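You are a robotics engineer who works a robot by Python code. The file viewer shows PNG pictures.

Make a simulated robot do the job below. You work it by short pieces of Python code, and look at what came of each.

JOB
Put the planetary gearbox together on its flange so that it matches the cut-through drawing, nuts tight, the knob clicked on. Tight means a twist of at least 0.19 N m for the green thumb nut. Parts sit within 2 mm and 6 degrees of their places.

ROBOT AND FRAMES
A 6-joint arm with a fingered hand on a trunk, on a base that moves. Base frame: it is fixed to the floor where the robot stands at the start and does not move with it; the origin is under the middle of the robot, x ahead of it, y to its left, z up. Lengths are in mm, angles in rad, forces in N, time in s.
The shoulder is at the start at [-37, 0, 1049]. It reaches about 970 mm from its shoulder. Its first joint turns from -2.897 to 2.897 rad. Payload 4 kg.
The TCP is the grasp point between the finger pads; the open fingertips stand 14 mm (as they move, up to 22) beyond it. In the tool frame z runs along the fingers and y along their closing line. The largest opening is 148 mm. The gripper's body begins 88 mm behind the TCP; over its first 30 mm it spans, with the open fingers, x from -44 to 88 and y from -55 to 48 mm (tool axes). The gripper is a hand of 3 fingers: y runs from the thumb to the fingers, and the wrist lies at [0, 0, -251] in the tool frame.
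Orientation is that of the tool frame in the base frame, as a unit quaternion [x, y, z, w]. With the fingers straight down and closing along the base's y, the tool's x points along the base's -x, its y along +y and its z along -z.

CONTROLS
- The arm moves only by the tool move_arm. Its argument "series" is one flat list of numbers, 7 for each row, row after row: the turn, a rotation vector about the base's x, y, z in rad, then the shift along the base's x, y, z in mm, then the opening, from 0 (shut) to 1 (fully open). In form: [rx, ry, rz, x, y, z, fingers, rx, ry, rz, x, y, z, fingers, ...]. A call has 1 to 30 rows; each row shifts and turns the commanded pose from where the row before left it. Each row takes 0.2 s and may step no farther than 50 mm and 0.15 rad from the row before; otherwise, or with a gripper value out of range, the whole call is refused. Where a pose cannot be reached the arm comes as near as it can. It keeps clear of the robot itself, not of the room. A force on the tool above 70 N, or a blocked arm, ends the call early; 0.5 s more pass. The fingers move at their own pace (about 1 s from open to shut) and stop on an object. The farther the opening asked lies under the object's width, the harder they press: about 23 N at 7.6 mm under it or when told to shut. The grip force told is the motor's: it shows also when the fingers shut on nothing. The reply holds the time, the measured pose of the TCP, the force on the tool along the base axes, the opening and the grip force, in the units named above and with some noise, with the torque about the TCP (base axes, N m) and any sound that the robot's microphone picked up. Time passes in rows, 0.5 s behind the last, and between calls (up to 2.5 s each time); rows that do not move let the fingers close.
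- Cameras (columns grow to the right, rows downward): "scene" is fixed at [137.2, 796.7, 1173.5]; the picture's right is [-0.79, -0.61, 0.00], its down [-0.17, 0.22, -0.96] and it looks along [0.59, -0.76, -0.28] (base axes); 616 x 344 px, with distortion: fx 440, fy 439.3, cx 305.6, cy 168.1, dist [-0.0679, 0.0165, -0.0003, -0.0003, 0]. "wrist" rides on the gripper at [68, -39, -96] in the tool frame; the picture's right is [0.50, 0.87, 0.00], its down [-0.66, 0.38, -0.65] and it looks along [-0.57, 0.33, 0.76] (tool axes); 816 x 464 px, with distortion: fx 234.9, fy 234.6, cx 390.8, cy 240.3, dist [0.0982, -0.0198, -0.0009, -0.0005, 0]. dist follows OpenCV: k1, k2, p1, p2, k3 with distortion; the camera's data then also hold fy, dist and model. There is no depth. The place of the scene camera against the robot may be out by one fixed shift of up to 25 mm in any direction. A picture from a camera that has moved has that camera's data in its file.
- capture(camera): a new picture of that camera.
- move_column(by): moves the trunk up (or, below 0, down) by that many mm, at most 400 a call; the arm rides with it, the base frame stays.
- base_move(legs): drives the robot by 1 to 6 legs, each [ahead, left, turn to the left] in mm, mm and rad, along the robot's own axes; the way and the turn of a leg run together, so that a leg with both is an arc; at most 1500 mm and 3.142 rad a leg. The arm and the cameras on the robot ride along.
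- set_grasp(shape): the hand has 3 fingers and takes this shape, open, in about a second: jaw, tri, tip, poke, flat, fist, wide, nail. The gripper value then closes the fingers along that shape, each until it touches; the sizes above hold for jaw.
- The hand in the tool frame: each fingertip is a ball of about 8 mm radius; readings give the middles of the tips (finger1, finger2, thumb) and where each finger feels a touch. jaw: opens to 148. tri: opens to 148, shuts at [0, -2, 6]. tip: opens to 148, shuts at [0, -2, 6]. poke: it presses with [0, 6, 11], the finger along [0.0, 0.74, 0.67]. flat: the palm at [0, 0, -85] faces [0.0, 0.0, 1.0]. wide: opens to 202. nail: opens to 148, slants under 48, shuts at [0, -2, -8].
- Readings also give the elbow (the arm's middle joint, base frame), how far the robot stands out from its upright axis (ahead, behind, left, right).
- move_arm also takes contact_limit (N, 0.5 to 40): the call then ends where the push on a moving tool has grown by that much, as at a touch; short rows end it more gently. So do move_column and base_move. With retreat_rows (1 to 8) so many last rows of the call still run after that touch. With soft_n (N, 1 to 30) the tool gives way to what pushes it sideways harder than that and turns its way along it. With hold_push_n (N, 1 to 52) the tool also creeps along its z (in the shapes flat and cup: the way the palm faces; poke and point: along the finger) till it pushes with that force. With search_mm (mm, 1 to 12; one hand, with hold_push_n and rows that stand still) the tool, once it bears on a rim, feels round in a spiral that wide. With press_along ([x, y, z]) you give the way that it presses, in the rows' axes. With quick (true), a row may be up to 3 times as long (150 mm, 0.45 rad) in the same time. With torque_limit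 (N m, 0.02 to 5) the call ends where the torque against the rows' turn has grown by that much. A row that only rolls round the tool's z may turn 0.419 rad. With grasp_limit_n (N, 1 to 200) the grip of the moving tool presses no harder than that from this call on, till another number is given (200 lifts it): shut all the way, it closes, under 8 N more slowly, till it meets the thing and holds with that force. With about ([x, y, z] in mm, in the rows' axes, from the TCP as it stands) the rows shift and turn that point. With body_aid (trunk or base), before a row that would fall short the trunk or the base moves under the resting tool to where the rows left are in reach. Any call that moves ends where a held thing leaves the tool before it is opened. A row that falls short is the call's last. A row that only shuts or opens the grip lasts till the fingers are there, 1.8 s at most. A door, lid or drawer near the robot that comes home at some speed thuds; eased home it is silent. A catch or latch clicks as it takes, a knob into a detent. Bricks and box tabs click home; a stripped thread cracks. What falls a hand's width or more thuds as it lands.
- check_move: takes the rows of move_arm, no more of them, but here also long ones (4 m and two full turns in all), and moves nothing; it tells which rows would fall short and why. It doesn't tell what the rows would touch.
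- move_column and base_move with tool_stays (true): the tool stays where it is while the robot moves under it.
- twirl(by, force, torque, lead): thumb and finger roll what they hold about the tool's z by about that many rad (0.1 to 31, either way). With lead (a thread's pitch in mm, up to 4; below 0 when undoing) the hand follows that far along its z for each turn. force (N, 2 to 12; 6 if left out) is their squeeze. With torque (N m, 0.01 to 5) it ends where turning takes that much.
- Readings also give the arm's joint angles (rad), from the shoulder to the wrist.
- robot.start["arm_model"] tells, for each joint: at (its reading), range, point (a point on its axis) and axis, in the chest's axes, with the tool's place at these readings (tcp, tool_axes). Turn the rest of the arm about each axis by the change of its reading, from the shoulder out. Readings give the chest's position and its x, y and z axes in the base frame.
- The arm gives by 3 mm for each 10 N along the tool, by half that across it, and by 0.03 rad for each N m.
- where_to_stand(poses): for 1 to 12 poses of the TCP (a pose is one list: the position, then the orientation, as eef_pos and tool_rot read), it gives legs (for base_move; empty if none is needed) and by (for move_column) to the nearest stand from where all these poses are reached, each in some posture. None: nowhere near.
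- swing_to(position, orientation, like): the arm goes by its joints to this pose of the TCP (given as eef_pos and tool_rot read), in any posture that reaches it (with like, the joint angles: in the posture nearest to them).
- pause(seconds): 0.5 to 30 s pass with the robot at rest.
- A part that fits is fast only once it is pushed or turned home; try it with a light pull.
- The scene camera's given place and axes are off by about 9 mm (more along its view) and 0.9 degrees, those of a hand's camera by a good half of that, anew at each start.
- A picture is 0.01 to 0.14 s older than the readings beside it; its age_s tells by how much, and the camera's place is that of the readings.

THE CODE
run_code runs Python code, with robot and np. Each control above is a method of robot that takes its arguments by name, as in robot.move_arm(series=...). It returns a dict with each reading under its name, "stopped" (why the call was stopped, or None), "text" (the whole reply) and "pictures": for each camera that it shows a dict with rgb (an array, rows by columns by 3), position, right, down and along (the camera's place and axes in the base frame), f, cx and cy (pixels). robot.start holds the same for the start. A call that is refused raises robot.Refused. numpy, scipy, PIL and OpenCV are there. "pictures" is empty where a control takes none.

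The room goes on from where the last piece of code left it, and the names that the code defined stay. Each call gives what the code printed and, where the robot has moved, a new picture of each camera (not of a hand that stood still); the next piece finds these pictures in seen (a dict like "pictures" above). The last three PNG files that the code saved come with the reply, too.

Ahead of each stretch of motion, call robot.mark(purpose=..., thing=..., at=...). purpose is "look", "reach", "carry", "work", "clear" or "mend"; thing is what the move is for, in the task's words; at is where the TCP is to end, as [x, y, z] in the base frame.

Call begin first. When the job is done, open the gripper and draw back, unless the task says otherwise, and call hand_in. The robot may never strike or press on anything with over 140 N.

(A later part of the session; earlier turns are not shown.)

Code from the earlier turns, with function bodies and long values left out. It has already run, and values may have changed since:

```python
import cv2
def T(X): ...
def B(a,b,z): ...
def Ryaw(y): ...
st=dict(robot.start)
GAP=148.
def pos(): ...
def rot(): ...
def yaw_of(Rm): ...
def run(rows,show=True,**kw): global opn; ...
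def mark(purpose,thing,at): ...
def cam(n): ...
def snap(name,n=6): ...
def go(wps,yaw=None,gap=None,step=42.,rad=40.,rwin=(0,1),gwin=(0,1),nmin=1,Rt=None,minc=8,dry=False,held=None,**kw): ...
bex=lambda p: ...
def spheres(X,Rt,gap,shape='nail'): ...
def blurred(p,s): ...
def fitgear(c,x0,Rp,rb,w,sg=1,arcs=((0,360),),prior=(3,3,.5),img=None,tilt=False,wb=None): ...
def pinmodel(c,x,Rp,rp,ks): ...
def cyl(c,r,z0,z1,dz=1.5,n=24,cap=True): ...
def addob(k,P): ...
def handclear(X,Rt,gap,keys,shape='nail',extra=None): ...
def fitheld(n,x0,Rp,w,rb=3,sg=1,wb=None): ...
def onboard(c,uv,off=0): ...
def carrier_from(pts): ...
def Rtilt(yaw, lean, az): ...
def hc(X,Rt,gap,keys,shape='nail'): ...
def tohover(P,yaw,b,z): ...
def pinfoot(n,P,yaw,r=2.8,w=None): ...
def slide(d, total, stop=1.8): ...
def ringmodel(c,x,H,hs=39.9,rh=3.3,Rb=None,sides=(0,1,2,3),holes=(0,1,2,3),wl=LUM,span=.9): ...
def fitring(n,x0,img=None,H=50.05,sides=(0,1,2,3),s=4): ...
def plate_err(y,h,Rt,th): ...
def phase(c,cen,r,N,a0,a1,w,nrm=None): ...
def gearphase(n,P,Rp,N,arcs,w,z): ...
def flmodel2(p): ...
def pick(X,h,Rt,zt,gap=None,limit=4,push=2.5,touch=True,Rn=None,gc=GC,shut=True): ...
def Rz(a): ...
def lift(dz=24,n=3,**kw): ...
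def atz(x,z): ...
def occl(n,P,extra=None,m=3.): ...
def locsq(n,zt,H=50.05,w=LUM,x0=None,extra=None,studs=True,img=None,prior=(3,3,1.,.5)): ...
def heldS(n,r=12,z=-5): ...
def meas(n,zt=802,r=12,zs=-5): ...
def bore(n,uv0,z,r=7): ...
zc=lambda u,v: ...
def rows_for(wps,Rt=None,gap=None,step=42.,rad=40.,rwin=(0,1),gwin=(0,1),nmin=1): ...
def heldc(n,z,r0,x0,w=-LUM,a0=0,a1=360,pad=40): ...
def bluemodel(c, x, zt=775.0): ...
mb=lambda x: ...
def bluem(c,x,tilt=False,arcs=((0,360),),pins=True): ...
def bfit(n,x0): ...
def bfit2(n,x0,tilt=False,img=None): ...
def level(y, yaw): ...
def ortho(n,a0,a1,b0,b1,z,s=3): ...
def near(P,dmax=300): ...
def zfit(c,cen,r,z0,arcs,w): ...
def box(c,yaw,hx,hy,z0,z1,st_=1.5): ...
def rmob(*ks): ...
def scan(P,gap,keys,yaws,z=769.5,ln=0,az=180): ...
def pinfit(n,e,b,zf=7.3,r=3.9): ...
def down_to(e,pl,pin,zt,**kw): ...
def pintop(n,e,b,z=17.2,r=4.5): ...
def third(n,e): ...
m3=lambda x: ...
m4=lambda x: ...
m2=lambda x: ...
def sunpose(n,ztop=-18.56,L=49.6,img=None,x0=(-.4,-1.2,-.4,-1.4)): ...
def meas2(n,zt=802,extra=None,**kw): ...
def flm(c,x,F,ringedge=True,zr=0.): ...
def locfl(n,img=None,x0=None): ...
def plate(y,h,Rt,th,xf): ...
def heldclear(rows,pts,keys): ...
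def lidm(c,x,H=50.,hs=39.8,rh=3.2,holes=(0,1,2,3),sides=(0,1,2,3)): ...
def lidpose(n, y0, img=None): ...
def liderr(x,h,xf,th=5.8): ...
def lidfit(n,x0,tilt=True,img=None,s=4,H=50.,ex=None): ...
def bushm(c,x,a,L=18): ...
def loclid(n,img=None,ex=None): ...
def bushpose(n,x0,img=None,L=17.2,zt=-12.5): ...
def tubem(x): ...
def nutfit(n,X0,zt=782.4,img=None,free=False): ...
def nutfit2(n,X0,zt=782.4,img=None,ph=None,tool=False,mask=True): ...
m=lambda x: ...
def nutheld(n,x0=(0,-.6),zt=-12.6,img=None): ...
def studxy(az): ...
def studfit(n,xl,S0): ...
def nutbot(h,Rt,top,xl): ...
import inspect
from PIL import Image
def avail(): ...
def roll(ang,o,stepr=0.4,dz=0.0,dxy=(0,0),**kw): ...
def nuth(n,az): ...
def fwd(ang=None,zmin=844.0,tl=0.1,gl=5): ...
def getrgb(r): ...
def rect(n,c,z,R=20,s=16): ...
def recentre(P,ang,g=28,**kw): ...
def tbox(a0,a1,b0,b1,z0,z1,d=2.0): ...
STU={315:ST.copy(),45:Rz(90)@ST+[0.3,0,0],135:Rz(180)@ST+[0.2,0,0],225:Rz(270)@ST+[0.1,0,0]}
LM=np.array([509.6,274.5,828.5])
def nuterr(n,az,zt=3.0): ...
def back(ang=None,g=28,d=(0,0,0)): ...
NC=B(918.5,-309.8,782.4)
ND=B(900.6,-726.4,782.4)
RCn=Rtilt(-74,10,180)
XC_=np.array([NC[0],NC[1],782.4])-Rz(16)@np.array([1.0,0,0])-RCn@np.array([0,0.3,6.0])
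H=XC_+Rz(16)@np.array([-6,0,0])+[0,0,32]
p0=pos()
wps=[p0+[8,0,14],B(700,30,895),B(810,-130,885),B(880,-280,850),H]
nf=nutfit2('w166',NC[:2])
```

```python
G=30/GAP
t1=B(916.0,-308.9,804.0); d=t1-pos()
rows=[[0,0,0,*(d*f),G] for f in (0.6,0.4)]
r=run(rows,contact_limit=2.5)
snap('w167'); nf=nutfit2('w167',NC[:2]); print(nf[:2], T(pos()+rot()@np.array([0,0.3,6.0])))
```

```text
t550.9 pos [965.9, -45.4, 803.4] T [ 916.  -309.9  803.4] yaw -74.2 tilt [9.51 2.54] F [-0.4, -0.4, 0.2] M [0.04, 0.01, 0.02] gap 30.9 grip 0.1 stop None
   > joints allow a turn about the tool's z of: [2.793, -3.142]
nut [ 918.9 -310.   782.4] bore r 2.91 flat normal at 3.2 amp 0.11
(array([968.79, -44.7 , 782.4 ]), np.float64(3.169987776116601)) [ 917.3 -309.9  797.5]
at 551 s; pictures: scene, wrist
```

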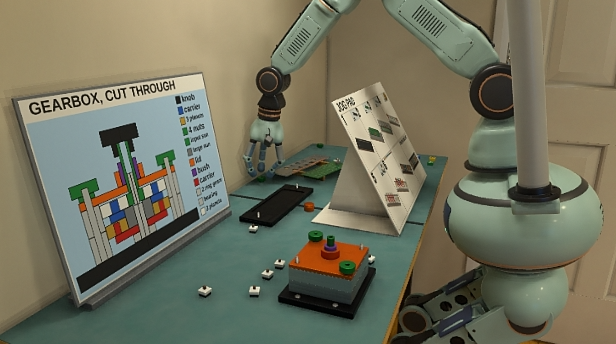

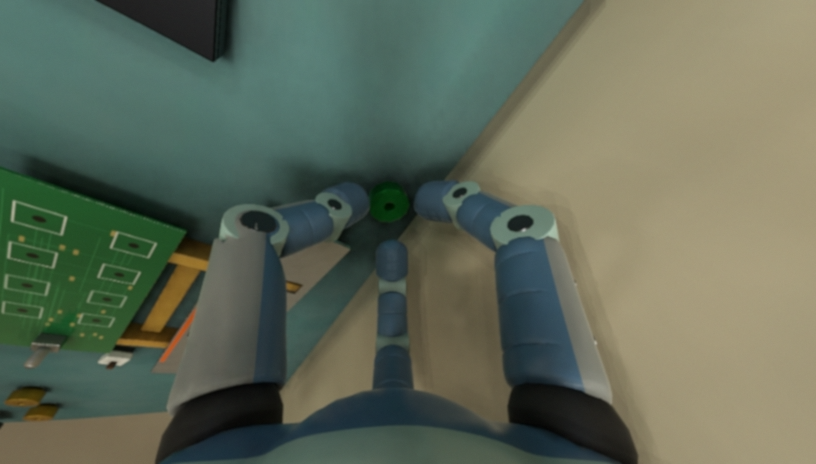

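```python
r=run([[0,0,0,0.2,0,-5,G],[0,0,0,0,0,-5,G],[0,0,0,0,0,-2.5,G],[0,0,0,0,0,-1.5,G],[0,0,0,0,0,-1.5,G],[0,0,0,0,0,-1,G]],contact_limit=2.5)
print(r['text'].split('joint angles')[0])
snap('w168'); nf=nutfit2('w168',NC[:2]); print(nf[:2], T(pos()+rot()@np.array([0,0.3,6.0])))
```

```text
t552.6 pos [967.4, -46.0, 788.4] T [ 917.2 -310.9  788.4] yaw -74.2 tilt [9.51 2.54] F [-0.3, 0.8, 1.0] M [0.0, 0.01, -0.01] gap 30.9 grip 0.2 stop stopped in row 6: the force on the tool changed by as much as was asked; the commanded pose now lies on the row's line, as far along as the tool got
   > touch: [-, -, [0.9, -24.5, 15.2]]
   > joints allow a turn about the tool's z of: [2.793, -3.142]
   > stopped in row 6: the force on the tool changed by as much as was asked; the commanded pose now lies on the row's line, as far along as the tool got
time: 552.6
eef_pos: [967.4, -46.0, 788.4]
tool_rot: [0.601, 0.795, 0.068, 0.053]
contact_force: [-0.3, 0.8, 1.0]
wrist_torque: [0.0, 0.01, -0.01]
finger_gap: 30.9
grasp_force: 0.2
shape: tip
fingertips: [[21.2, 11.6, 6.2], [-20.8, 12.6, 6.6], [-0.1, -22.5, 6.1]]
touch: [-, -, [0.9, -24.5, 15.2]]

nut [ 917.7 -309.3  782.4] bore r 2.87 flat normal at 3.0 amp 0.11
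(array([967.41, -44.33, 782.4 ]), np.float64(2.9758890826140956)) [ 918.6 -310.9  782.5]
at 553 s; pictures: scene, wrist
```

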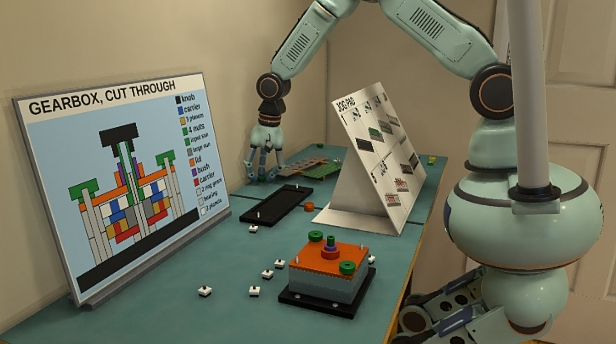

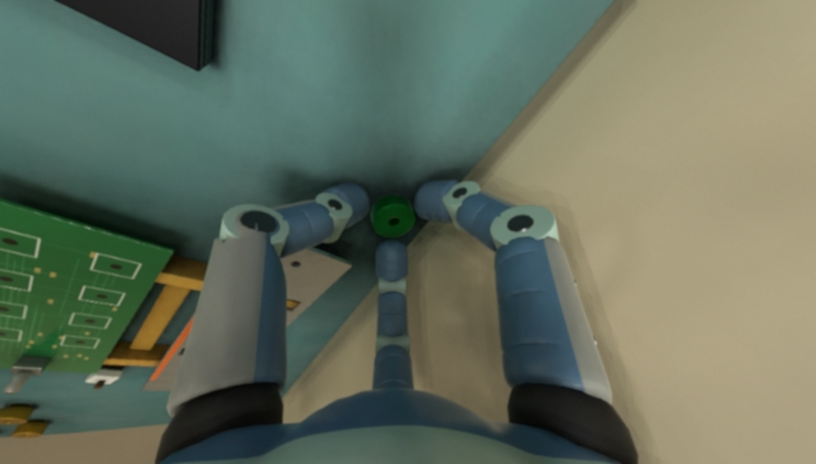

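```python
dd=Rz(16)@np.array([-0.8,1.2,-1.3])
r=run([[0,0,0,*dd,0],[0,0,0,0,0,0,0],[0,0,0,0,0,0,0]],grasp_limit_n=5)
print(r['text'].split('joint angles')[0])
snap('w169')
```

```text
t553.7 pos [964.2, -44.2, 787.6] T [ 914.7 -308.3  787.6] yaw -74.2 tilt [9.51 2.54] F [0.7, 0.4, 0.9] M [-0.01, 0.0, 0.02] gap 22.0 grip 5.6 stop None
   > mean force: [-0.48, -0.47, 3.01]
   > touch: [[9.8, 6.1, 6.1], [-11.6, 8.3, 6.2], [-0.9, -12.9, 6.2]]
   > joints allow a turn about the tool's z of: [2.793, -3.142]
time: 553.7
eef_pos: [964.2, -44.2, 787.6]
tool_rot: [0.601, 0.795, 0.068, 0.053]
contact_force: [0.7, 0.4, 0.9]
mean force: [-0.48, -0.47, 3.01]
wrist_torque: [-0.01, 0.0, 0.02]
finger_gap: 22.0
grasp_force: 5.6
shape: tip
fingertips: [[14.9, 7.3, 5.9], [-16.6, 10.1, 5.2], [0.3, -18.1, 4.7]]
touch: [[9.8, 6.1, 6.1], [-11.6, 8.3, 6.2], [-0.9, -12.9, 6.2]]
at 554 s; pictures: scene, wrist
```

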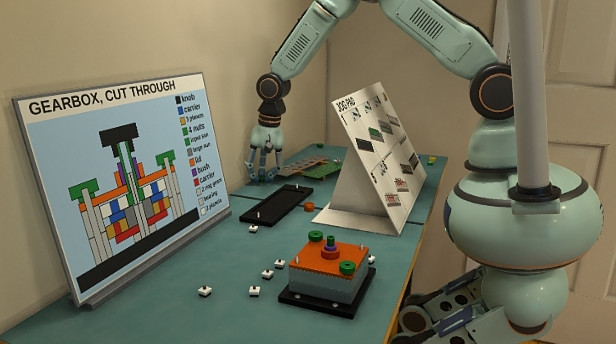

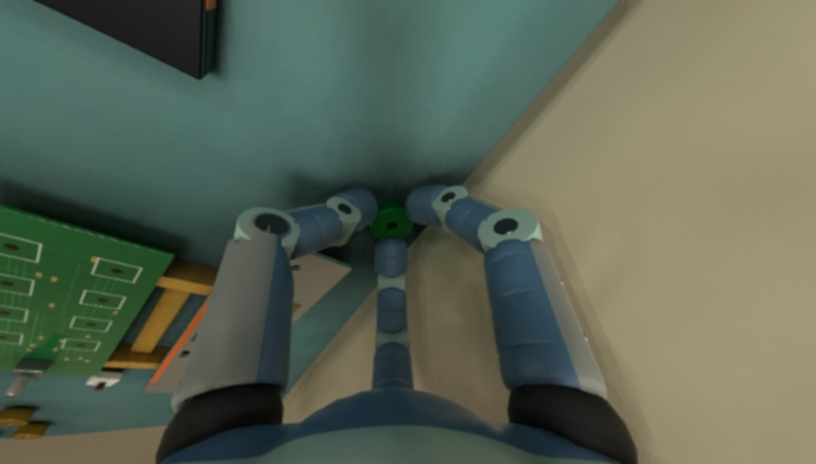

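```python
mark('carry','green thumb nut 3 to the back-left stud',[537.2,324.2,847])
u=Rz(16)@np.array([-1.0,0,0])
r=run([[0,0,0,*(u*2+[0,0,3]),0],[0,0,0,*(u*8+[0,0,3]),0],[0,0,0,*(u*14+[0,0,2]),0]])
snap('w170')
outs=[]
for n in ('w149','w168','w169','w170'):
    im=cam(n)['rgb'].astype(float)[190:255,357:427]
    im=np.clip((im/255)**0.6*330,0,255).astype(np.uint8)
    outs.append(cv2.resize(im,None,fx=7,fy=7,interpolation=cv2.INTER_CUBIC))
Image.fromarray(np.hstack(outs)).save('a.png')
```

```text
t554.7 pos [941.7, -49.2, 794.8] T [ 891.7 -306.9  794.8] yaw -74.1 tilt [9.6  2.48] F [0.2, -0.1, -0.2] M [-0.03, 0.02, 0.04] gap 22.4 grip 5.0 stop None
   > touch: [[10.5, 5.7, 5.9], [-12.1, 8.5, 8.1], [-1.5, -11.8, 7.0]]
   > joints allow a turn about the tool's z of: [2.793, -3.142]
at 555 s; pictures: scene, wrist, a.png
```

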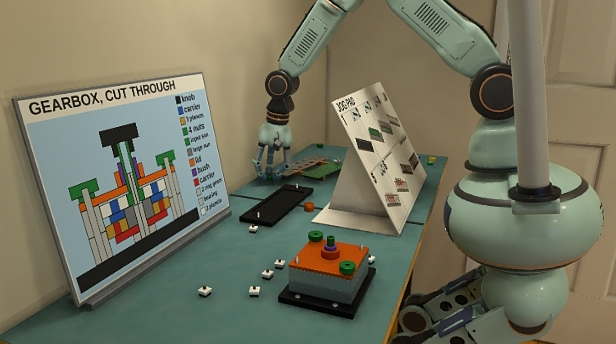

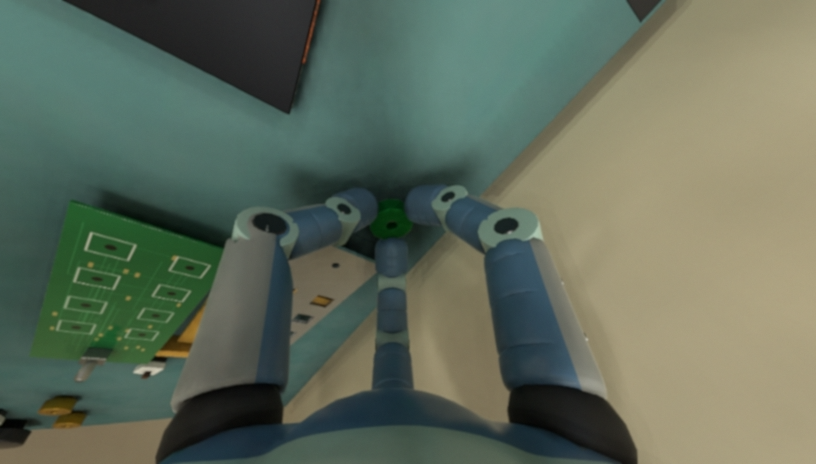

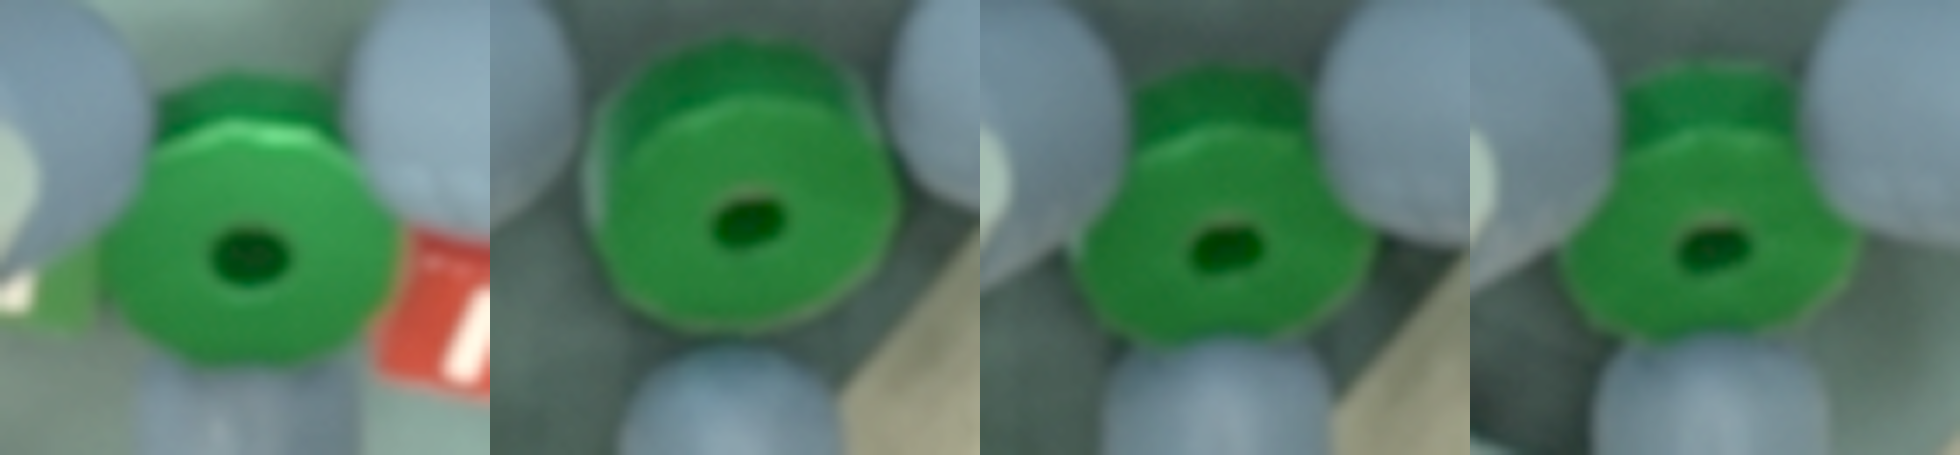

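```python
def nutlev(n,dz):
    h=pos(); 
    f=nutfit2(n,(h+Rz(16)@np.array([1.0,0,0]))[:2],zt=h[2]+dz)
    return f[0]-h
rel=nutlev('w170',-5.0); print(rel, rot().T@rel)
S=LM+STU[45]
H=S+[0,0,13.1+13]-rel
p0=pos()
wps=[p0+u*10+[0,0,25],B(830,-200,870),B(730,20,895),B(650,150,890),H+[0,0,10],H]
r=go(wps,Rt=rot(),minc=6,step=44)
snap('w171')
def nuterr2(n,az,dz=-5.0):
    xl=loclid(n)[0]; rel=nutlev(n,dz); S=xl[:3]+STU[az]; nb=pos()+rel-[0,0,13.1]
    print('rel',rel.round(2),'stud top',S.round(2),'nut bottom',nb.round(2),'move',(S-nb).round(2)); return S-nb
e=nuterr2('w171',45)
def crops(ns):
    outs=[]
    for n in ns:
        im=cam(n)['rgb'].astype(float)[180:255,357:427]
        im=np.clip((im/255)**0.7*300,0,255).astype(np.uint8)
        outs.append(cv2.resize(im,None,fx=7,fy=7,interpolation=cv2.INTER_CUBIC))
    Image.fromarray(np.hstack(outs)).save('a.png')
crops(['w170','w171'])
```

```text
nut [ 892.7 -308.3  789.8] bore r 2.81 flat normal at 3.0 amp 0.12
[ 1.35 -1.1  -5.  ] [-1.41  0.11  5.1 ]
ik err 0.0 q [-1.18  0.61  0.    1.61 -0.45  0.84  1.48] {'wall': (34.7, 'palm', 0), 'studs': (18.2, 'finger', 15), 'tray': (35.5, 'finger', 1), 'shaft': (29.1, 'finger', 15), 'ring': (21.6, 'finger', 15), 'nut1': (46.9, 'finger', 15), 'nut2': (36.5, 'finger', 15), 'plate': (16.9, 'finger', 0)}
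t558.3 pos [535.1, 324.3, 871.2] T [603.8 164.2 871.2] yaw -74.2 tilt [9.51 2.54] F [0.0, 0.2, 0.2] M [0.01, 0.03, -0.01] gap 22.3 grip 4.5 stop None
   > touch: [[10.3, 6.1, 5.7], [-11.8, 6.8, 8.0], [-0.7, -11.8, 6.1]]
   > joints allow a turn about the tool's z of: [1.396, -4.363]
fit [509.96 274.6  826.88  16.16] n [20, 37, 30, 7] med px 0.09
nut [605.7 162.9 866.2] bore r 2.81 flat normal at 2.3 amp 0.04
rel [ 2.23 -0.76 -5.  ] stud top [537.44 324.32 836.08] nut bottom [537.33 323.54 853.1 ] move [  0.11   0.78 -17.02]
at 558 s; pictures: scene, wrist, a.png
```

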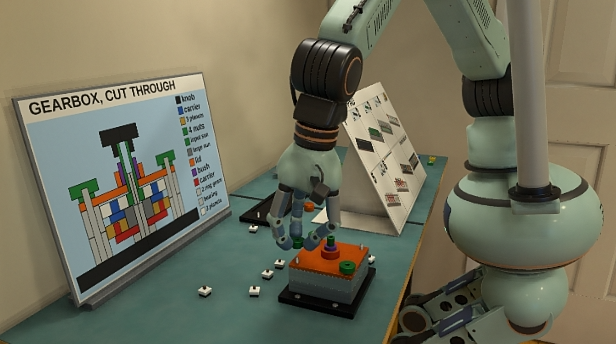

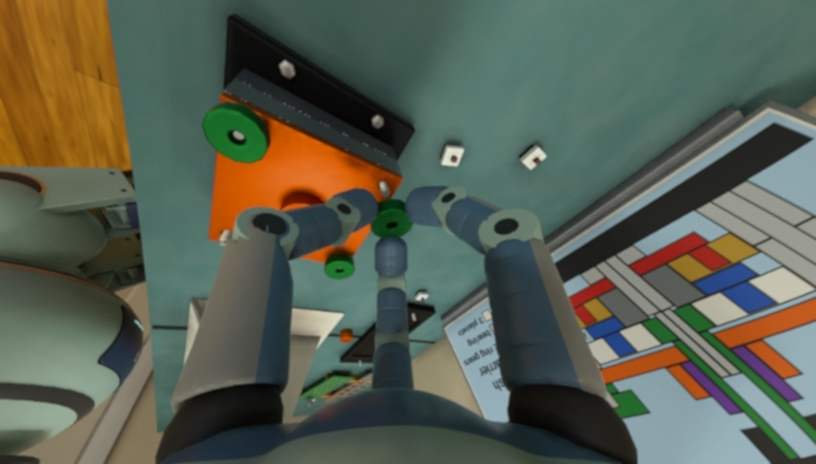

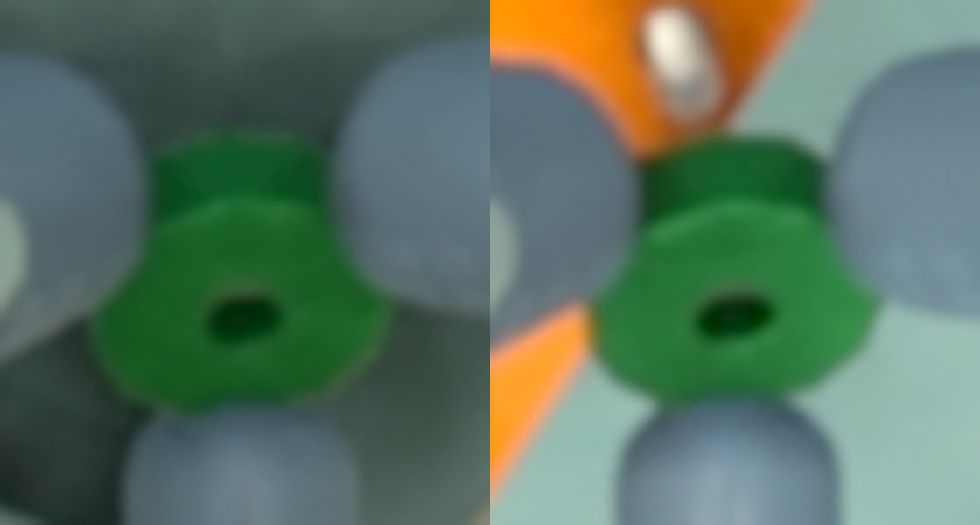

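```python
d=e+[0,0,3.0]
r=run([[0,0,0,*(d*f),0] for f in (0.55,0.3,0.15)])
snap('w172'); e=nuterr2('w172',45)
if np.hypot(e[0],e[1])<2 and -6<e[2]<-1:
    r=run([[0,0,0,e[0]*0.8,e[1]*0.8,-1.0,0]]+[[0,0,0,0,0,-1.5,0]]*int(np.ceil((-e[2]+5.0)/1.5)),contact_limit=2.2)
    snap('w173'); e=nuterr2('w173',45)
    crops(['w171','w172','w173'])
```

```text
t559.3 pos [536.8, 325.7, 856.8] T [605.8 165.1 856.8] yaw -74.2 tilt [9.42 2.61] F [-0.5, 0.1, 0.4] M [-0.02, 0.02, 0.03] gap 22.7 grip 5.3 stop None
   > touch: [[11.1, 5.2, 5.9], [-10.4, 7.7, 7.1], [-0.4, -12.4, 6.5]]
   > joints allow a turn about the tool's z of: [1.396, -4.363]
fit [510.89 274.85 827.62  16.16] n [17, 35, 29, 11] med px 0.10
nut [607.  163.7 851.8] bore r 2.81 flat normal at 7.3 amp 0.09
rel [ 1.61 -1.06 -5.  ] stud top [538.36 324.57 836.82] nut bottom [538.41 324.64 838.7 ] move [-0.04 -0.07 -1.88]
t560.9 pos [534.3, 324.2, 850.9] T [603.  164.4 850.9] yaw -74.2 tilt [9.51 2.54] F [-0.4, 0.6, -1.5] M [-0.02, 0.01, 0.04] gap 22.6 grip 5.3 stop stopped in row 6: the force on the tool changed by as much as was asked; the commanded pose now lies on the row's line, as far along as the tool got
   > touch: [[11.5, 4.7, 5.8], [-11.3, 7.3, 5.1], [-1.2, -12.3, 5.8]]
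   > joints allow a turn about the tool's z of: [1.396, -4.363]
   > stopped in row 6: the force on the tool changed by as much as was asked; the commanded pose now lies on the row's line, as far along as the tool got
fit [509.09 274.76 827.75  16.04] n [16, 30, 29, 9] med px 0.10
nut [604.7 164.1 845.9] bore r 2.99 flat normal at 4.0 amp 0.11
rel [ 1.74  0.24 -5.  ] stud top [536.57 324.48 836.95] nut bottom [536.04 324.44 832.8 ] move [0.53 0.05 4.15]
at 561 s; pictures: scene, wrist, a.png
```

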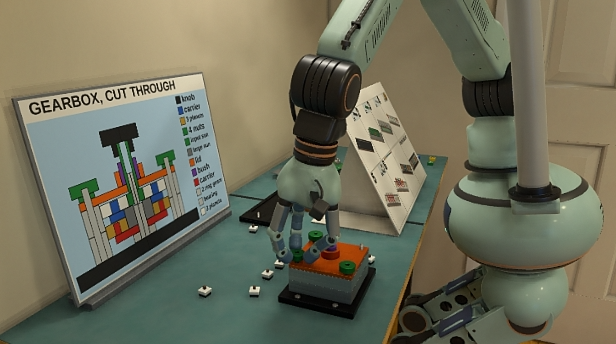

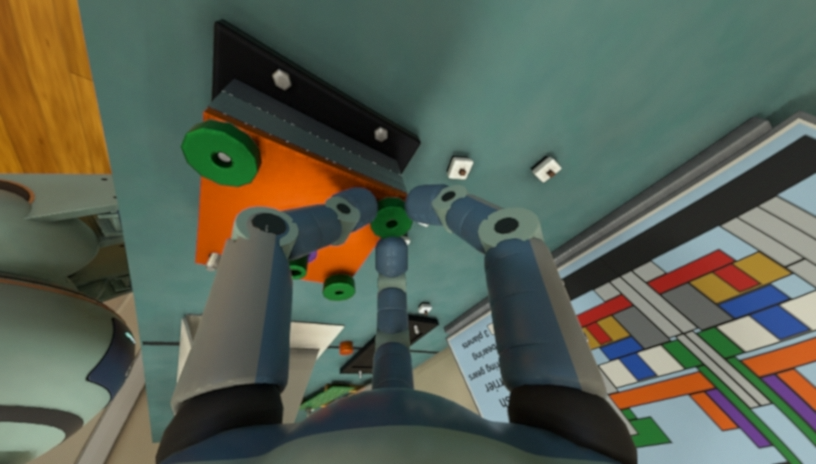

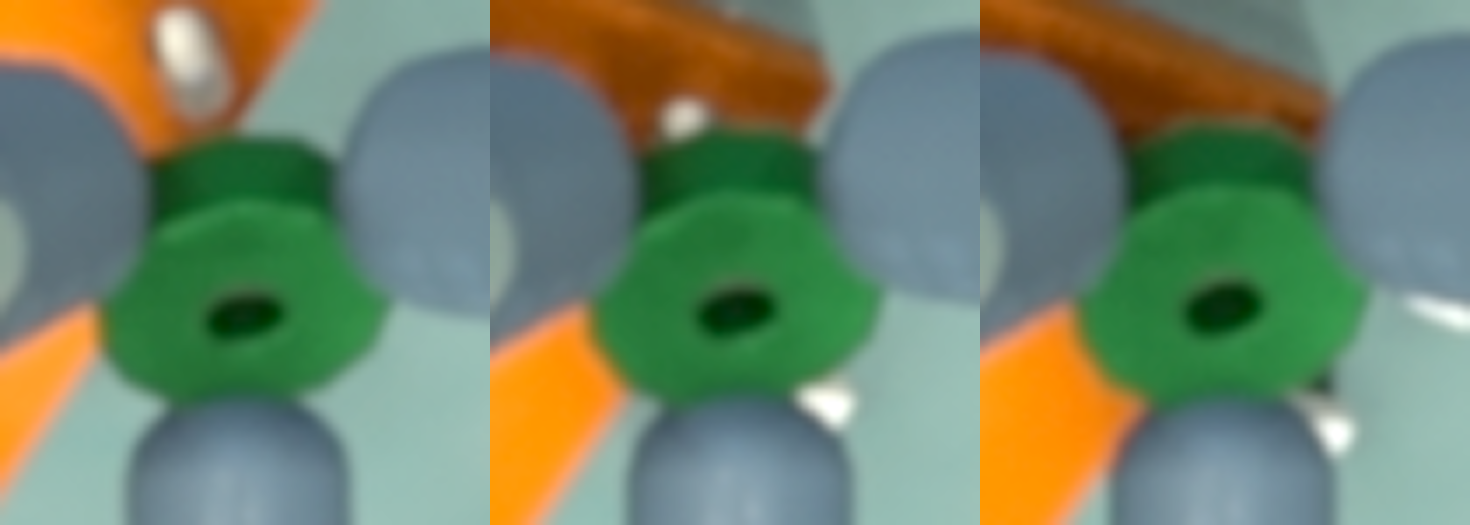

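```python
from scipy.spatial.transform import Rotation as Rot
mark('work','green thumb nut 3: run it down its stud',[536.8,324.4,844.5])
G=29/GAP
xl=loclid('w173')[0]; S=xl[:3]+STU[45]
tgt=np.array([S[0],S[1],xl[2]+19.6]); d=tgt-pos()
rv=Rot.from_matrix(Ryaw(-74.2)@rot().T).as_rotvec()
print(d,rv)
rows=[[0,0,0,0,0,0,G]]+[[*(rv/2),d[0]/2,d[1]/2,d[2]*f,G] for f in (0.3,0.7)]
r=run(rows)
snap('w174'); xl=loclid('w174')[0]; print(nuth('w174',45), pos()-xl[:3]-STU[45]*[1,1,0])
```

```text
fit [509.09 274.76 827.75  16.04] n [16, 30, 29, 9] med px 0.10
[ 2.27  0.28 -3.55] [-0.04  0.17 -0.  ]
t562.3 pos [539.2, 325.2, 848.7] T [607.9 164.  848.7] yaw -74.3 tilt [-0.02  0.16] F [-0.6, 0.4, -0.4] M [0.04, 0.02, 0.01] gap 28.3 grip 0.2 stop None
   > joints allow a turn about the tool's z of: [1.745, -4.189]
fit [510.17 274.92 828.08  16.16] n [17, 37, 23, 10] med px 0.10
fit [510.17 274.92 828.08  16.16] n [17, 37, 23, 10] med px 0.10
nut [607.8 160.6 841.1] bore r 3.23 flat normal at 7.1 amp 0.10
nut [606.3 163.2 845.1] bore r 3.12 flat normal at 7.1 amp 0.10
(np.float64(18.01), np.float64(7.1), array([-0.07, -0.07])) [ 1.55  0.56 20.62]
at 562 s; pictures: scene, wrist
```

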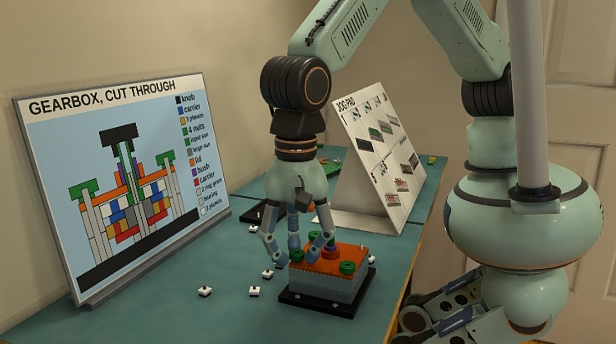

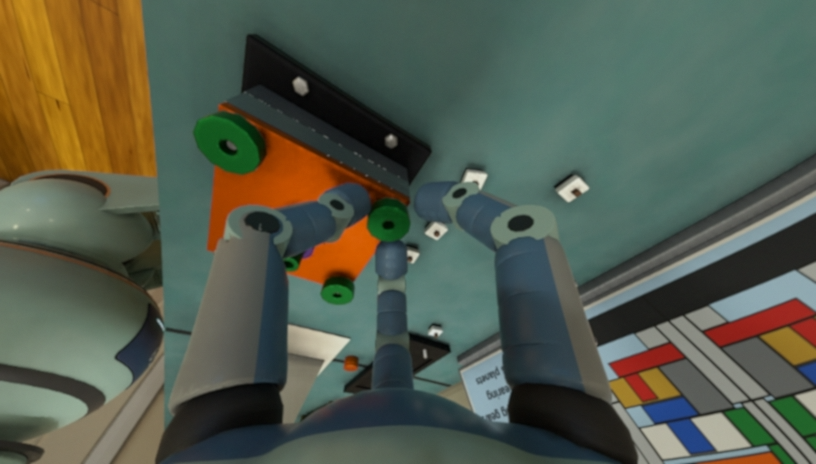

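```python
ang=-avail()[1]-0.2; n=10
r=run([[0,0,ang/n,-1.5*f,-0.5*f,-0.5*f,G] for f in [0.5,0.5]+[0]*8],torque_limit=0.15)
if not st['stopped']:
    ang=min(5.4,avail()[0]-0.25); n=13
    r=run([[0,0,0,0,0,0,0]]+[[0,0,-ang/n,0,0,z,0] for z in [-0.6,-0.5,-0.3]+[-0.07]*10],torque_limit=0.12,grasp_limit_n=6)
snap('w175'); xl=loclid('w175')[0]; print(nuth('w175',45), pos()-xl[:3]-STU[45]*[1,1,0])
```

```text
t564.6 pos [537.3, 326.2, 846.7] T [606.4 165.5 846.7] yaw 154.3 tilt [-0.03 -0.11] F [0.2, 0.3, 1.0] M [0.0, 0.0, 0.0] gap 28.3 grip 0.0 stop None
   > joints allow a turn about the tool's z of: [5.76, -0.175]
t568.1 pos [536.5, 326.0, 846.3] T [605.6 165.5 846.3] yaw -155.2 tilt [-0.25  0.06] F [0.1, -0.5, 0.3] M [0.03, -0.01, 0.04] gap 19.8 grip 6.1 stop None
   > touch: [[11.3, 7.8, 5.4], [-10.8, 5.5, 5.9], [-0.4, -11.0, 6.2]]
   > joints allow a turn about the tool's z of: [0.349, -5.585]
fit [509.32 275.36 828.74  16.  ] n [0, 14, 15, 27] med px 0.09
fit [509.32 275.36 828.74  16.  ] n [0, 14, 15, 27] med px 0.09
nut [603.5 162.5 841.7] bore r 3.15 flat normal at 28.1 amp 0.10
nut [605.9 164.5 845.7] bore r 3.04 flat normal at 27.9 amp 0.09
(np.float64(16.49), np.float64(28.1), array([ 0.37, -0.25])) [-0.3   0.92 17.56]
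at 568 s; pictures: scene, wrist
```

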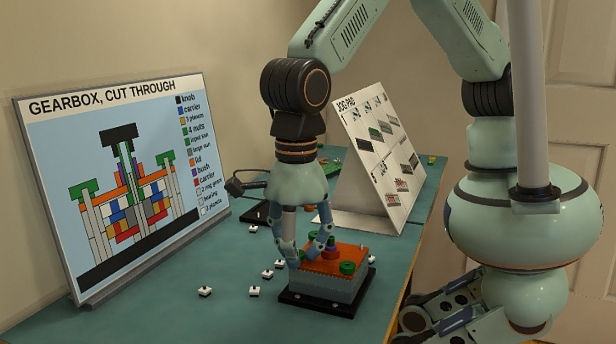

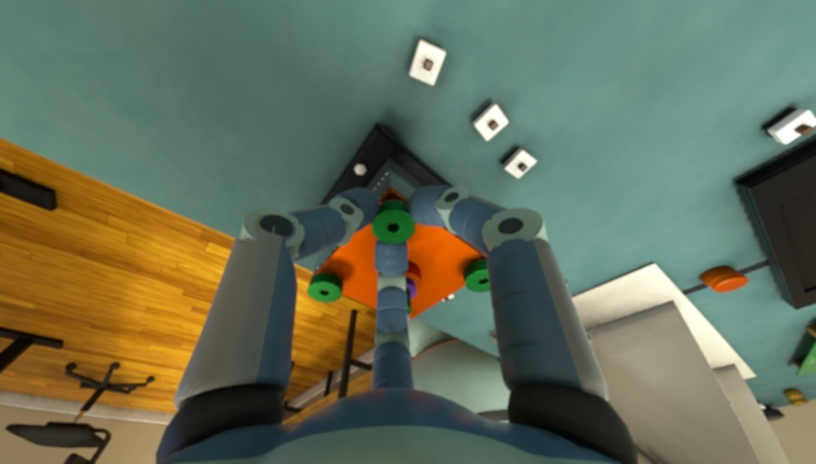

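```python
def fwd(tl=0.11,gl=6,dz=0.0):
    ang=min(5.6,avail()[0]-0.12); n=int(np.ceil(ang/0.416))
    return run([[0,0,0,0,0,0,0]]+[[0,0,-ang/n,0,0,dz/n,0]]*n,torque_limit=tl,grasp_limit_n=gl)
def back(ang=None,g=28,d=(0,0,0)):
    if ang is None: ang=min(5.6,-avail()[1]-0.12)
    n=int(np.ceil(ang/0.416))
    return run([[0,0,0,0,0,0,g/GAP]]+[[0,0,ang/n,d[0]/n,d[1]/n,d[2]/n,g/GAP]]*n,torque_limit=0.15)
back(ang=5.45,d=(0,-0.2,0.3))
print(st['joint angles'][-1])
if not st['stopped']: fwd()
print(st['joint angles'][-1])
snap('w176'); xl=loclid('w176')[0]; print(nuth('w176',45), pos()-xl[:3]-STU[45]*[1,1,0])
```

```text
t572.2 pos [535.9, 325.5, 844.7] T [604.9 165.2 844.7] yaw 156.9 tilt [-0.02 -0.11] F [0.5, -0.3, -0.1] M [0.01, -0.02, 0.01] gap 27.7 grip 0.1 stop None
   > joints allow a turn about the tool's z of: [5.76, -0.175]
-2.791
t576.7 pos [536.0, 325.5, 845.2] T [605.  165.1 845.2] yaw -164.0 tilt [-0.45 -0.06] F [0.1, -0.5, -2.0] M [0.02, 0.03, 0.01] gap 20.7 grip 4.2 stop None
   > touch: [[11.2, 6.1, 6.5], [-11.2, 6.3, 6.0], [-0.9, -12.1, 6.4]]
   > joints allow a turn about the tool's z of: [0.175, -5.76]
2.801
fit [509.35 276.07 827.78  15.99] n [0, 21, 10, 28] med px 0.10
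fit [509.35 276.07 827.78  15.99] n [0, 21, 10, 28] med px 0.10
nut [603.9 163.9 840.8] bore r 3.17 flat normal at 11.3 amp 0.10
nut [606.6 165.5 844.8] bore r 3.05 flat normal at 11.2 amp 0.10
(np.float64(15.66), np.float64(11.3), array([ 0.25, -0.24])) [-0.83 -0.29 17.42]
at 577 s; pictures: scene, wrist
```

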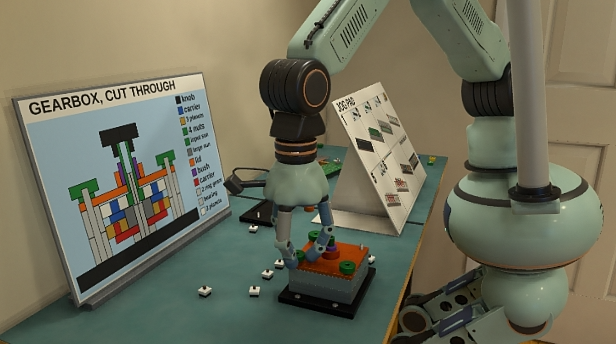

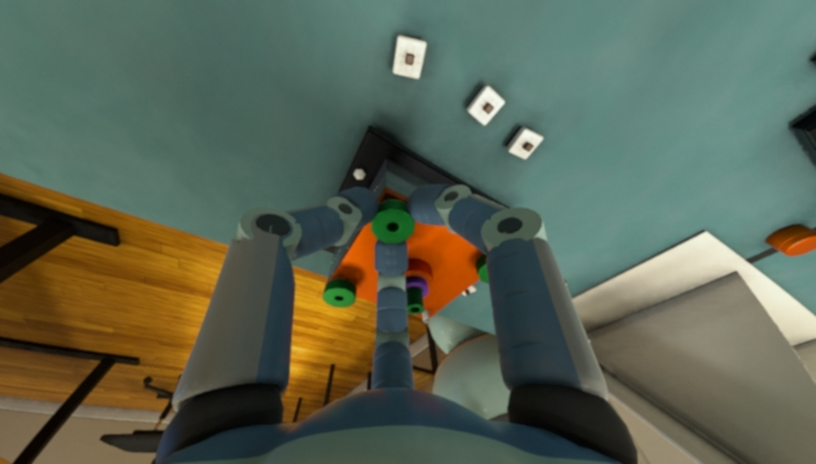

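```python
for i in range(3):
    back(ang=5.58,d=(0.3*(i==0),0,0.25*(i==0)))
    if st['stopped'] or 'touch' in st: print('!!'); break
    fwd()
    if st['stopped']: break
snap('w177'); xl=loclid('w177')[0]; print(nuth('w177',45), pos()-xl[:3]-STU[45]*[1,1,0])
```

```text
t581.1 pos [537.2, 324.1, 844.6] T [605.7 163.5 844.6] yaw 155.8 tilt [-0.31  0.18] F [-0.1, 0.8, 0.6] M [0.03, 0.03, -0.01] gap 27.9 grip 0.0 stop None
   > joints allow a turn about the tool's z of: [5.76, -0.175]
t584.8 pos [537.9, 325.5, 842.9] T [606.8 164.6 842.9] yaw -164.9 tilt [0. 0.] F [-0.2, -2.3, -0.8] M [-0.03, 0.01, 0.05] gap 20.0 grip 4.0 stop None
   > touch: [[11.1, 6.9, 5.4], [-11.6, 5.8, 6.4], [0.9, -10.8, 6.1]]
   > joints allow a turn about the tool's z of: [0.175, -5.76]
t588.9 pos [536.8, 324.7, 845.9] T [605.5 164.2 845.9] yaw 154.9 tilt [ 0. -0.] F [0.1, 1.0, -0.2] M [0.01, 0.01, 0.0] gap 27.3 grip 0.1 stop None
   > joints allow a turn about the tool's z of: [5.76, -0.175]
t593.5 pos [536.4, 324.6, 845.5] T [605.1 164.2 845.5] yaw -166.1 tilt [-0.34 -0.04] F [0.8, 0.5, 0.4] M [-0.01, -0.02, 0.03] gap 20.9 grip 5.6 stop None
   > touch: [[10.6, 5.3, 4.8], [-9.4, 6.7, 7.0], [-0.8, -11.3, 5.4]]
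   > joints allow a turn about the tool's z of: [0.175, -5.76]
t598.0 pos [536.7, 324.8, 845.8] T [605.4 164.3 845.8] yaw 153.7 tilt [-0.14 -0.09] F [-0.1, 0.6, 0.3] M [-0.01, 0.0, 0.0] gap 27.2 grip 0.1 stop None
   > joints allow a turn about the tool's z of: [5.76, -0.175]
t601.9 pos [536.3, 324.7, 845.5] T [605.  164.3 845.5] yaw -167.4 tilt [-0.34 -0.04] F [-0.3, -0.2, 0.9] M [-0.01, 0.03, 0.08] gap 19.8 grip 6.0 stop None
   > touch: [[12.0, 4.9, 4.9], [-9.8, 6.9, 6.1], [0.1, -11.3, 4.8]]
   > joints allow a turn about the tool's z of: [0.0, -5.76]
fit [509.95 275.25 827.51  16.13] n [0, 20, 7, 25] med px 0.10
fit [509.95 275.25 827.51  16.13] n [0, 20, 7, 25] med px 0.10
nut [606.1 164.1 840.5] bore r 3.33 flat normal at 3.1 amp 0.16
nut [608.8 165.5 844.5] bore r 3.19 flat normal at 3.9 amp 0.11
(np.float64(12.82), np.float64(3.1), array([ 0.2 , -0.21])) [-1.12 -0.27 17.99]
at 602 s; pictures: scene, wrist
```

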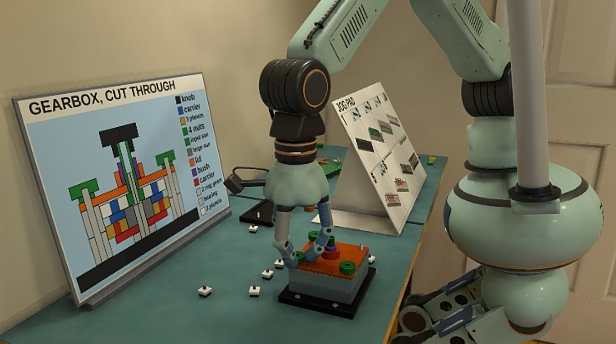

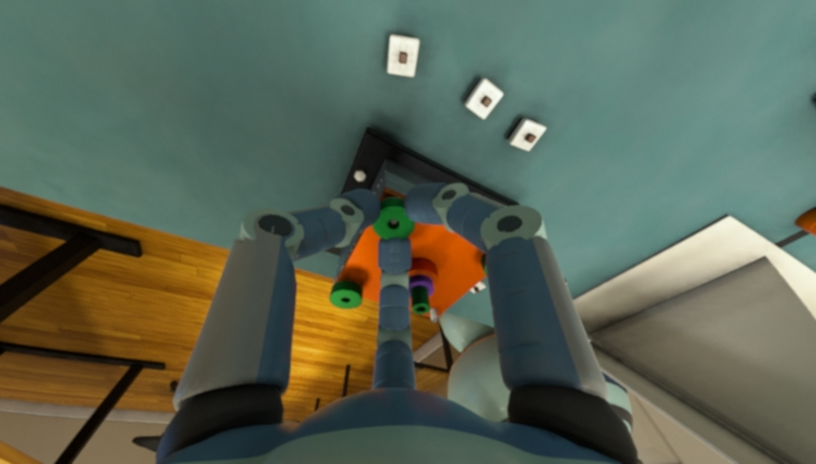

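```python
mark('work','green thumb nut 3: tighten',[537.0,324.7,844.5])
# end the swing on the corners: flats about 5 after spring-back, so yaw = 20 mod 30
back(ang=np.radians(140-(-167.4)),d=(0.6,0.1,0))
snap('w178'); xl=loclid('w178')[0]; h=nuth('w178',45); e=pos()-xl[:3]-STU[45]*[1,1,0]; print(h,e,yaw_of(rot()))
```

```text
t605.8 pos [536.0, 325.5, 844.5] T [605.  165.1 844.5] yaw 140.3 tilt [-0.04 -0.11] F [1.1, 0.0, 0.5] M [-0.02, -0.02, 0.03] gap 27.9 grip 0.0 stop None
   > joints allow a turn about the tool's z of: [5.411, -0.524]
fit [509.32 275.84 826.66  16.22] n [20, 11, 13, 15] med px 0.09
fit [509.32 275.84 826.66  16.22] n [20, 11, 13, 15] med px 0.09
nut [605.6 164.7 839.7] bore r 3.20 flat normal at 14.1 amp 0.11
nut [608.3 163.5 843.7] bore r 3.09 flat normal at 14.1 amp 0.11
(np.float64(12.61), np.float64(14.1), array([-0.04, -0.24])) [-0.79 -0.06 17.84] 140.26862544706267
at 606 s; pictures: scene, wrist
```

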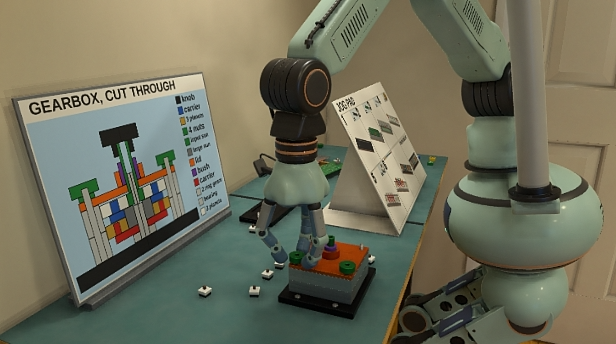

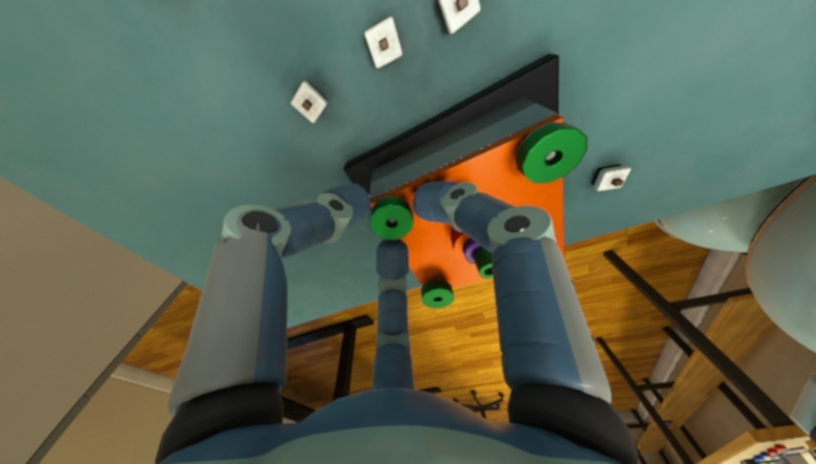

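```python
def restT(n=3):
    ts=[st['wrist_torque'][2]]
    for i in range(n):
        r=robot.pause(seconds=0.5); ts.append(r['wrist_torque'][2])
    print('torque at rest',ts,np.mean(ts).round(3),'tips',r['fingertips'],'F',r['mean force']); return np.mean(ts)
r=run([[0,0,np.radians(8.5),0.6,0,-0.9,28/GAP],[0,0,0,0,0,0,0],[0,0,0,0,0,0,0]],grasp_limit_n=11)
print(r['text'].split('joint angles')[0])
if st['finger_gap']>19:
    r=roll(4.2,0,0.14,torque_limit=0.22)
    print(r['text'])
    restT(2)
```

```text
t607.0 pos [536.8, 324.3, 845.7] T [605.4 163.8 845.7] yaw 148.8 tilt [-0.09 -0.33] F [-0.8, -0.3, 0.1] M [-0.01, 0.02, -0.02] gap 20.2 grip 10.7 stop None
   > mean force: [0.05, -0.58, 0.44]
   > touch: [[10.3, 4.9, 6.0], [-10.8, 5.7, 6.3], [-0.1, -12.2, 4.9]]
   > joints allow a turn about the tool's z of: [5.585, -0.349]
time: 607.0
eef_pos: [536.8, 324.3, 845.7]
tool_rot: [0.963, -0.269, 0.0, 0.003]
contact_force: [-0.8, -0.3, 0.1]
mean force: [0.05, -0.58, 0.44]
wrist_torque: [-0.01, 0.02, -0.02]
finger_gap: 20.2
grasp_force: 10.7
shape: tip
fingertips: [[14.6, 8.0, 6.4], [-15.3, 8.1, 6.3], [-0.2, -16.9, 4.8]]
touch: [[10.3, 4.9, 6.0], [-10.8, 5.7, 6.3], [-0.1, -12.2, 4.9]]

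t613.3 pos [535.4, 327.1, 844.7] T [604.8 166.9 844.7] yaw -10.8 tilt [0. 0.] F [-1.7, 1.1, -0.2] M [0.02, -0.02, 0.22] gap 18.9 grip 11.4 stop stopped in row 21: the torque grew by the amount asked; the commanded pose is now the measured one
   > touch: [[7.1, 8.0, 5.3], [-10.7, 6.4, 4.9], [-0.9, -13.7, 4.5]]
   > joints allow a turn about the tool's z of: [2.793, -3.142]
   > stopped in row 21: the torque grew by the amount asked; the commanded pose is now the measured one
time: 613.3
eef_pos: [535.4, 327.1, 844.7]
tool_rot: [0.094, 0.996, 0.0, 0.0]
contact_force: [-1.7, 1.1, -0.2]
wrist_torque: [0.02, -0.02, 0.22]
finger_gap: 18.9
grasp_force: 11.4
shape: tip
fingertips: [[9.5, 10.0, 4.6], [-12.2, 9.6, 4.8], [-0.2, -16.9, 4.8]]
touch: [[7.1, 8.0, 5.3], [-10.7, 6.4, 4.9], [-0.9, -13.7, 4.5]]
joint angles: [-1.107, 0.672, 0.0, 1.538, -0.211, 0.859, 0.14]
elbow: [513.0, 39.1, 1291.4]
joints allow a turn about the tool's z of: [2.793, -3.142]
trunk travel left (down, up): [-200.0, 117.0]
robot x, y, heading: [456.7, -222.1, 0.28]
stands out: [286.0, 309.0, 560.0, 260.0]
chest position: [393.6, -238.7, 1053.4]
chest axes: [[0.9451, 0.2736, -0.1788], [-0.2781, 0.9606, -0.0002], [0.1717, 0.0499, 0.9839]]
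stopped in row 21: the torque grew by the amount asked; the commanded pose is now the measured one
torque at rest [0.22, 0.17, 0.15] 0.18 tips [[11.2, 9.5, 5.2], [-12.2, 9.6, 4.8], [0.5, -17.1, 5.0]] F [-1.71, 2.68, 0.34]
at 614 s; pictures: scene, wrist
```

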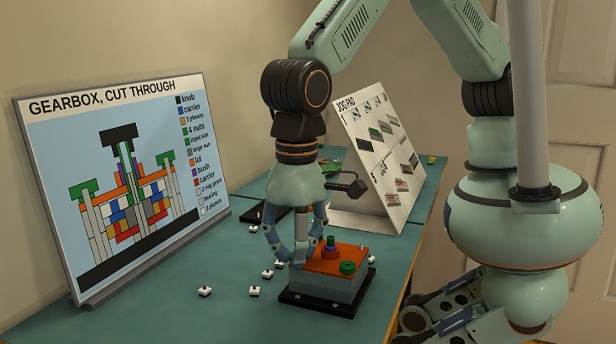

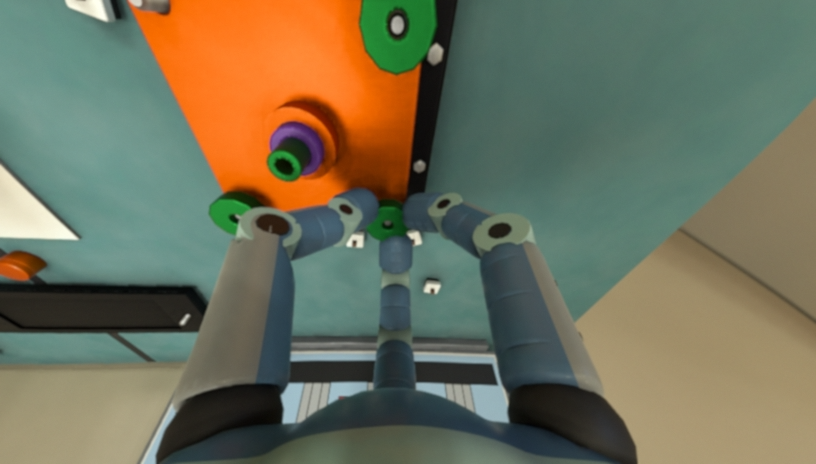

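```python
G=33/GAP
r=run([[0,0,0,0.8,-1.2,0.5,G],[0,0,0,0,0,0,G]])
print(st['fingertips'])
snap('w179'); xl=loclid('w179')[0]; h=nuth('w179',45); e=pos()-xl[:3]-STU[45]*[1,1,0]; print(h,e,yaw_of(rot()))
```

```text
t615.2 pos [538.4, 324.5, 844.8] T [607.  163.5 844.8] yaw -11.0 tilt [-0.13 -0.1 ] F [-0.5, -0.4, -0.3] M [-0.01, -0.01, -0.01] gap 35.3 grip 0.1 stop None
   > joints allow a turn about the tool's z of: [2.793, -3.142]
[[20.9, 13.0, 4.7], [-20.3, 12.7, 6.4], [-0.5, -25.3, 5.7]]
fit [509.37 275.56 827.84  16.01] n [2, 27, 30] med px 0.09
fit [509.37 275.56 827.84  16.01] n [2, 27, 30] med px 0.09
nut [605.4 164.2 840.8] bore r 3.25 flat normal at 18.4 amp 0.13
nut [605.3 164.5 844.8] bore r 3.50 flat normal at 7.6 amp 0.04
(np.float64(20.56), np.float64(18.4), array([-0.2 , -0.13])) [ 1.55 -0.78 16.96] -11.021953910015627
at 615 s; pictures: scene, wrist
```

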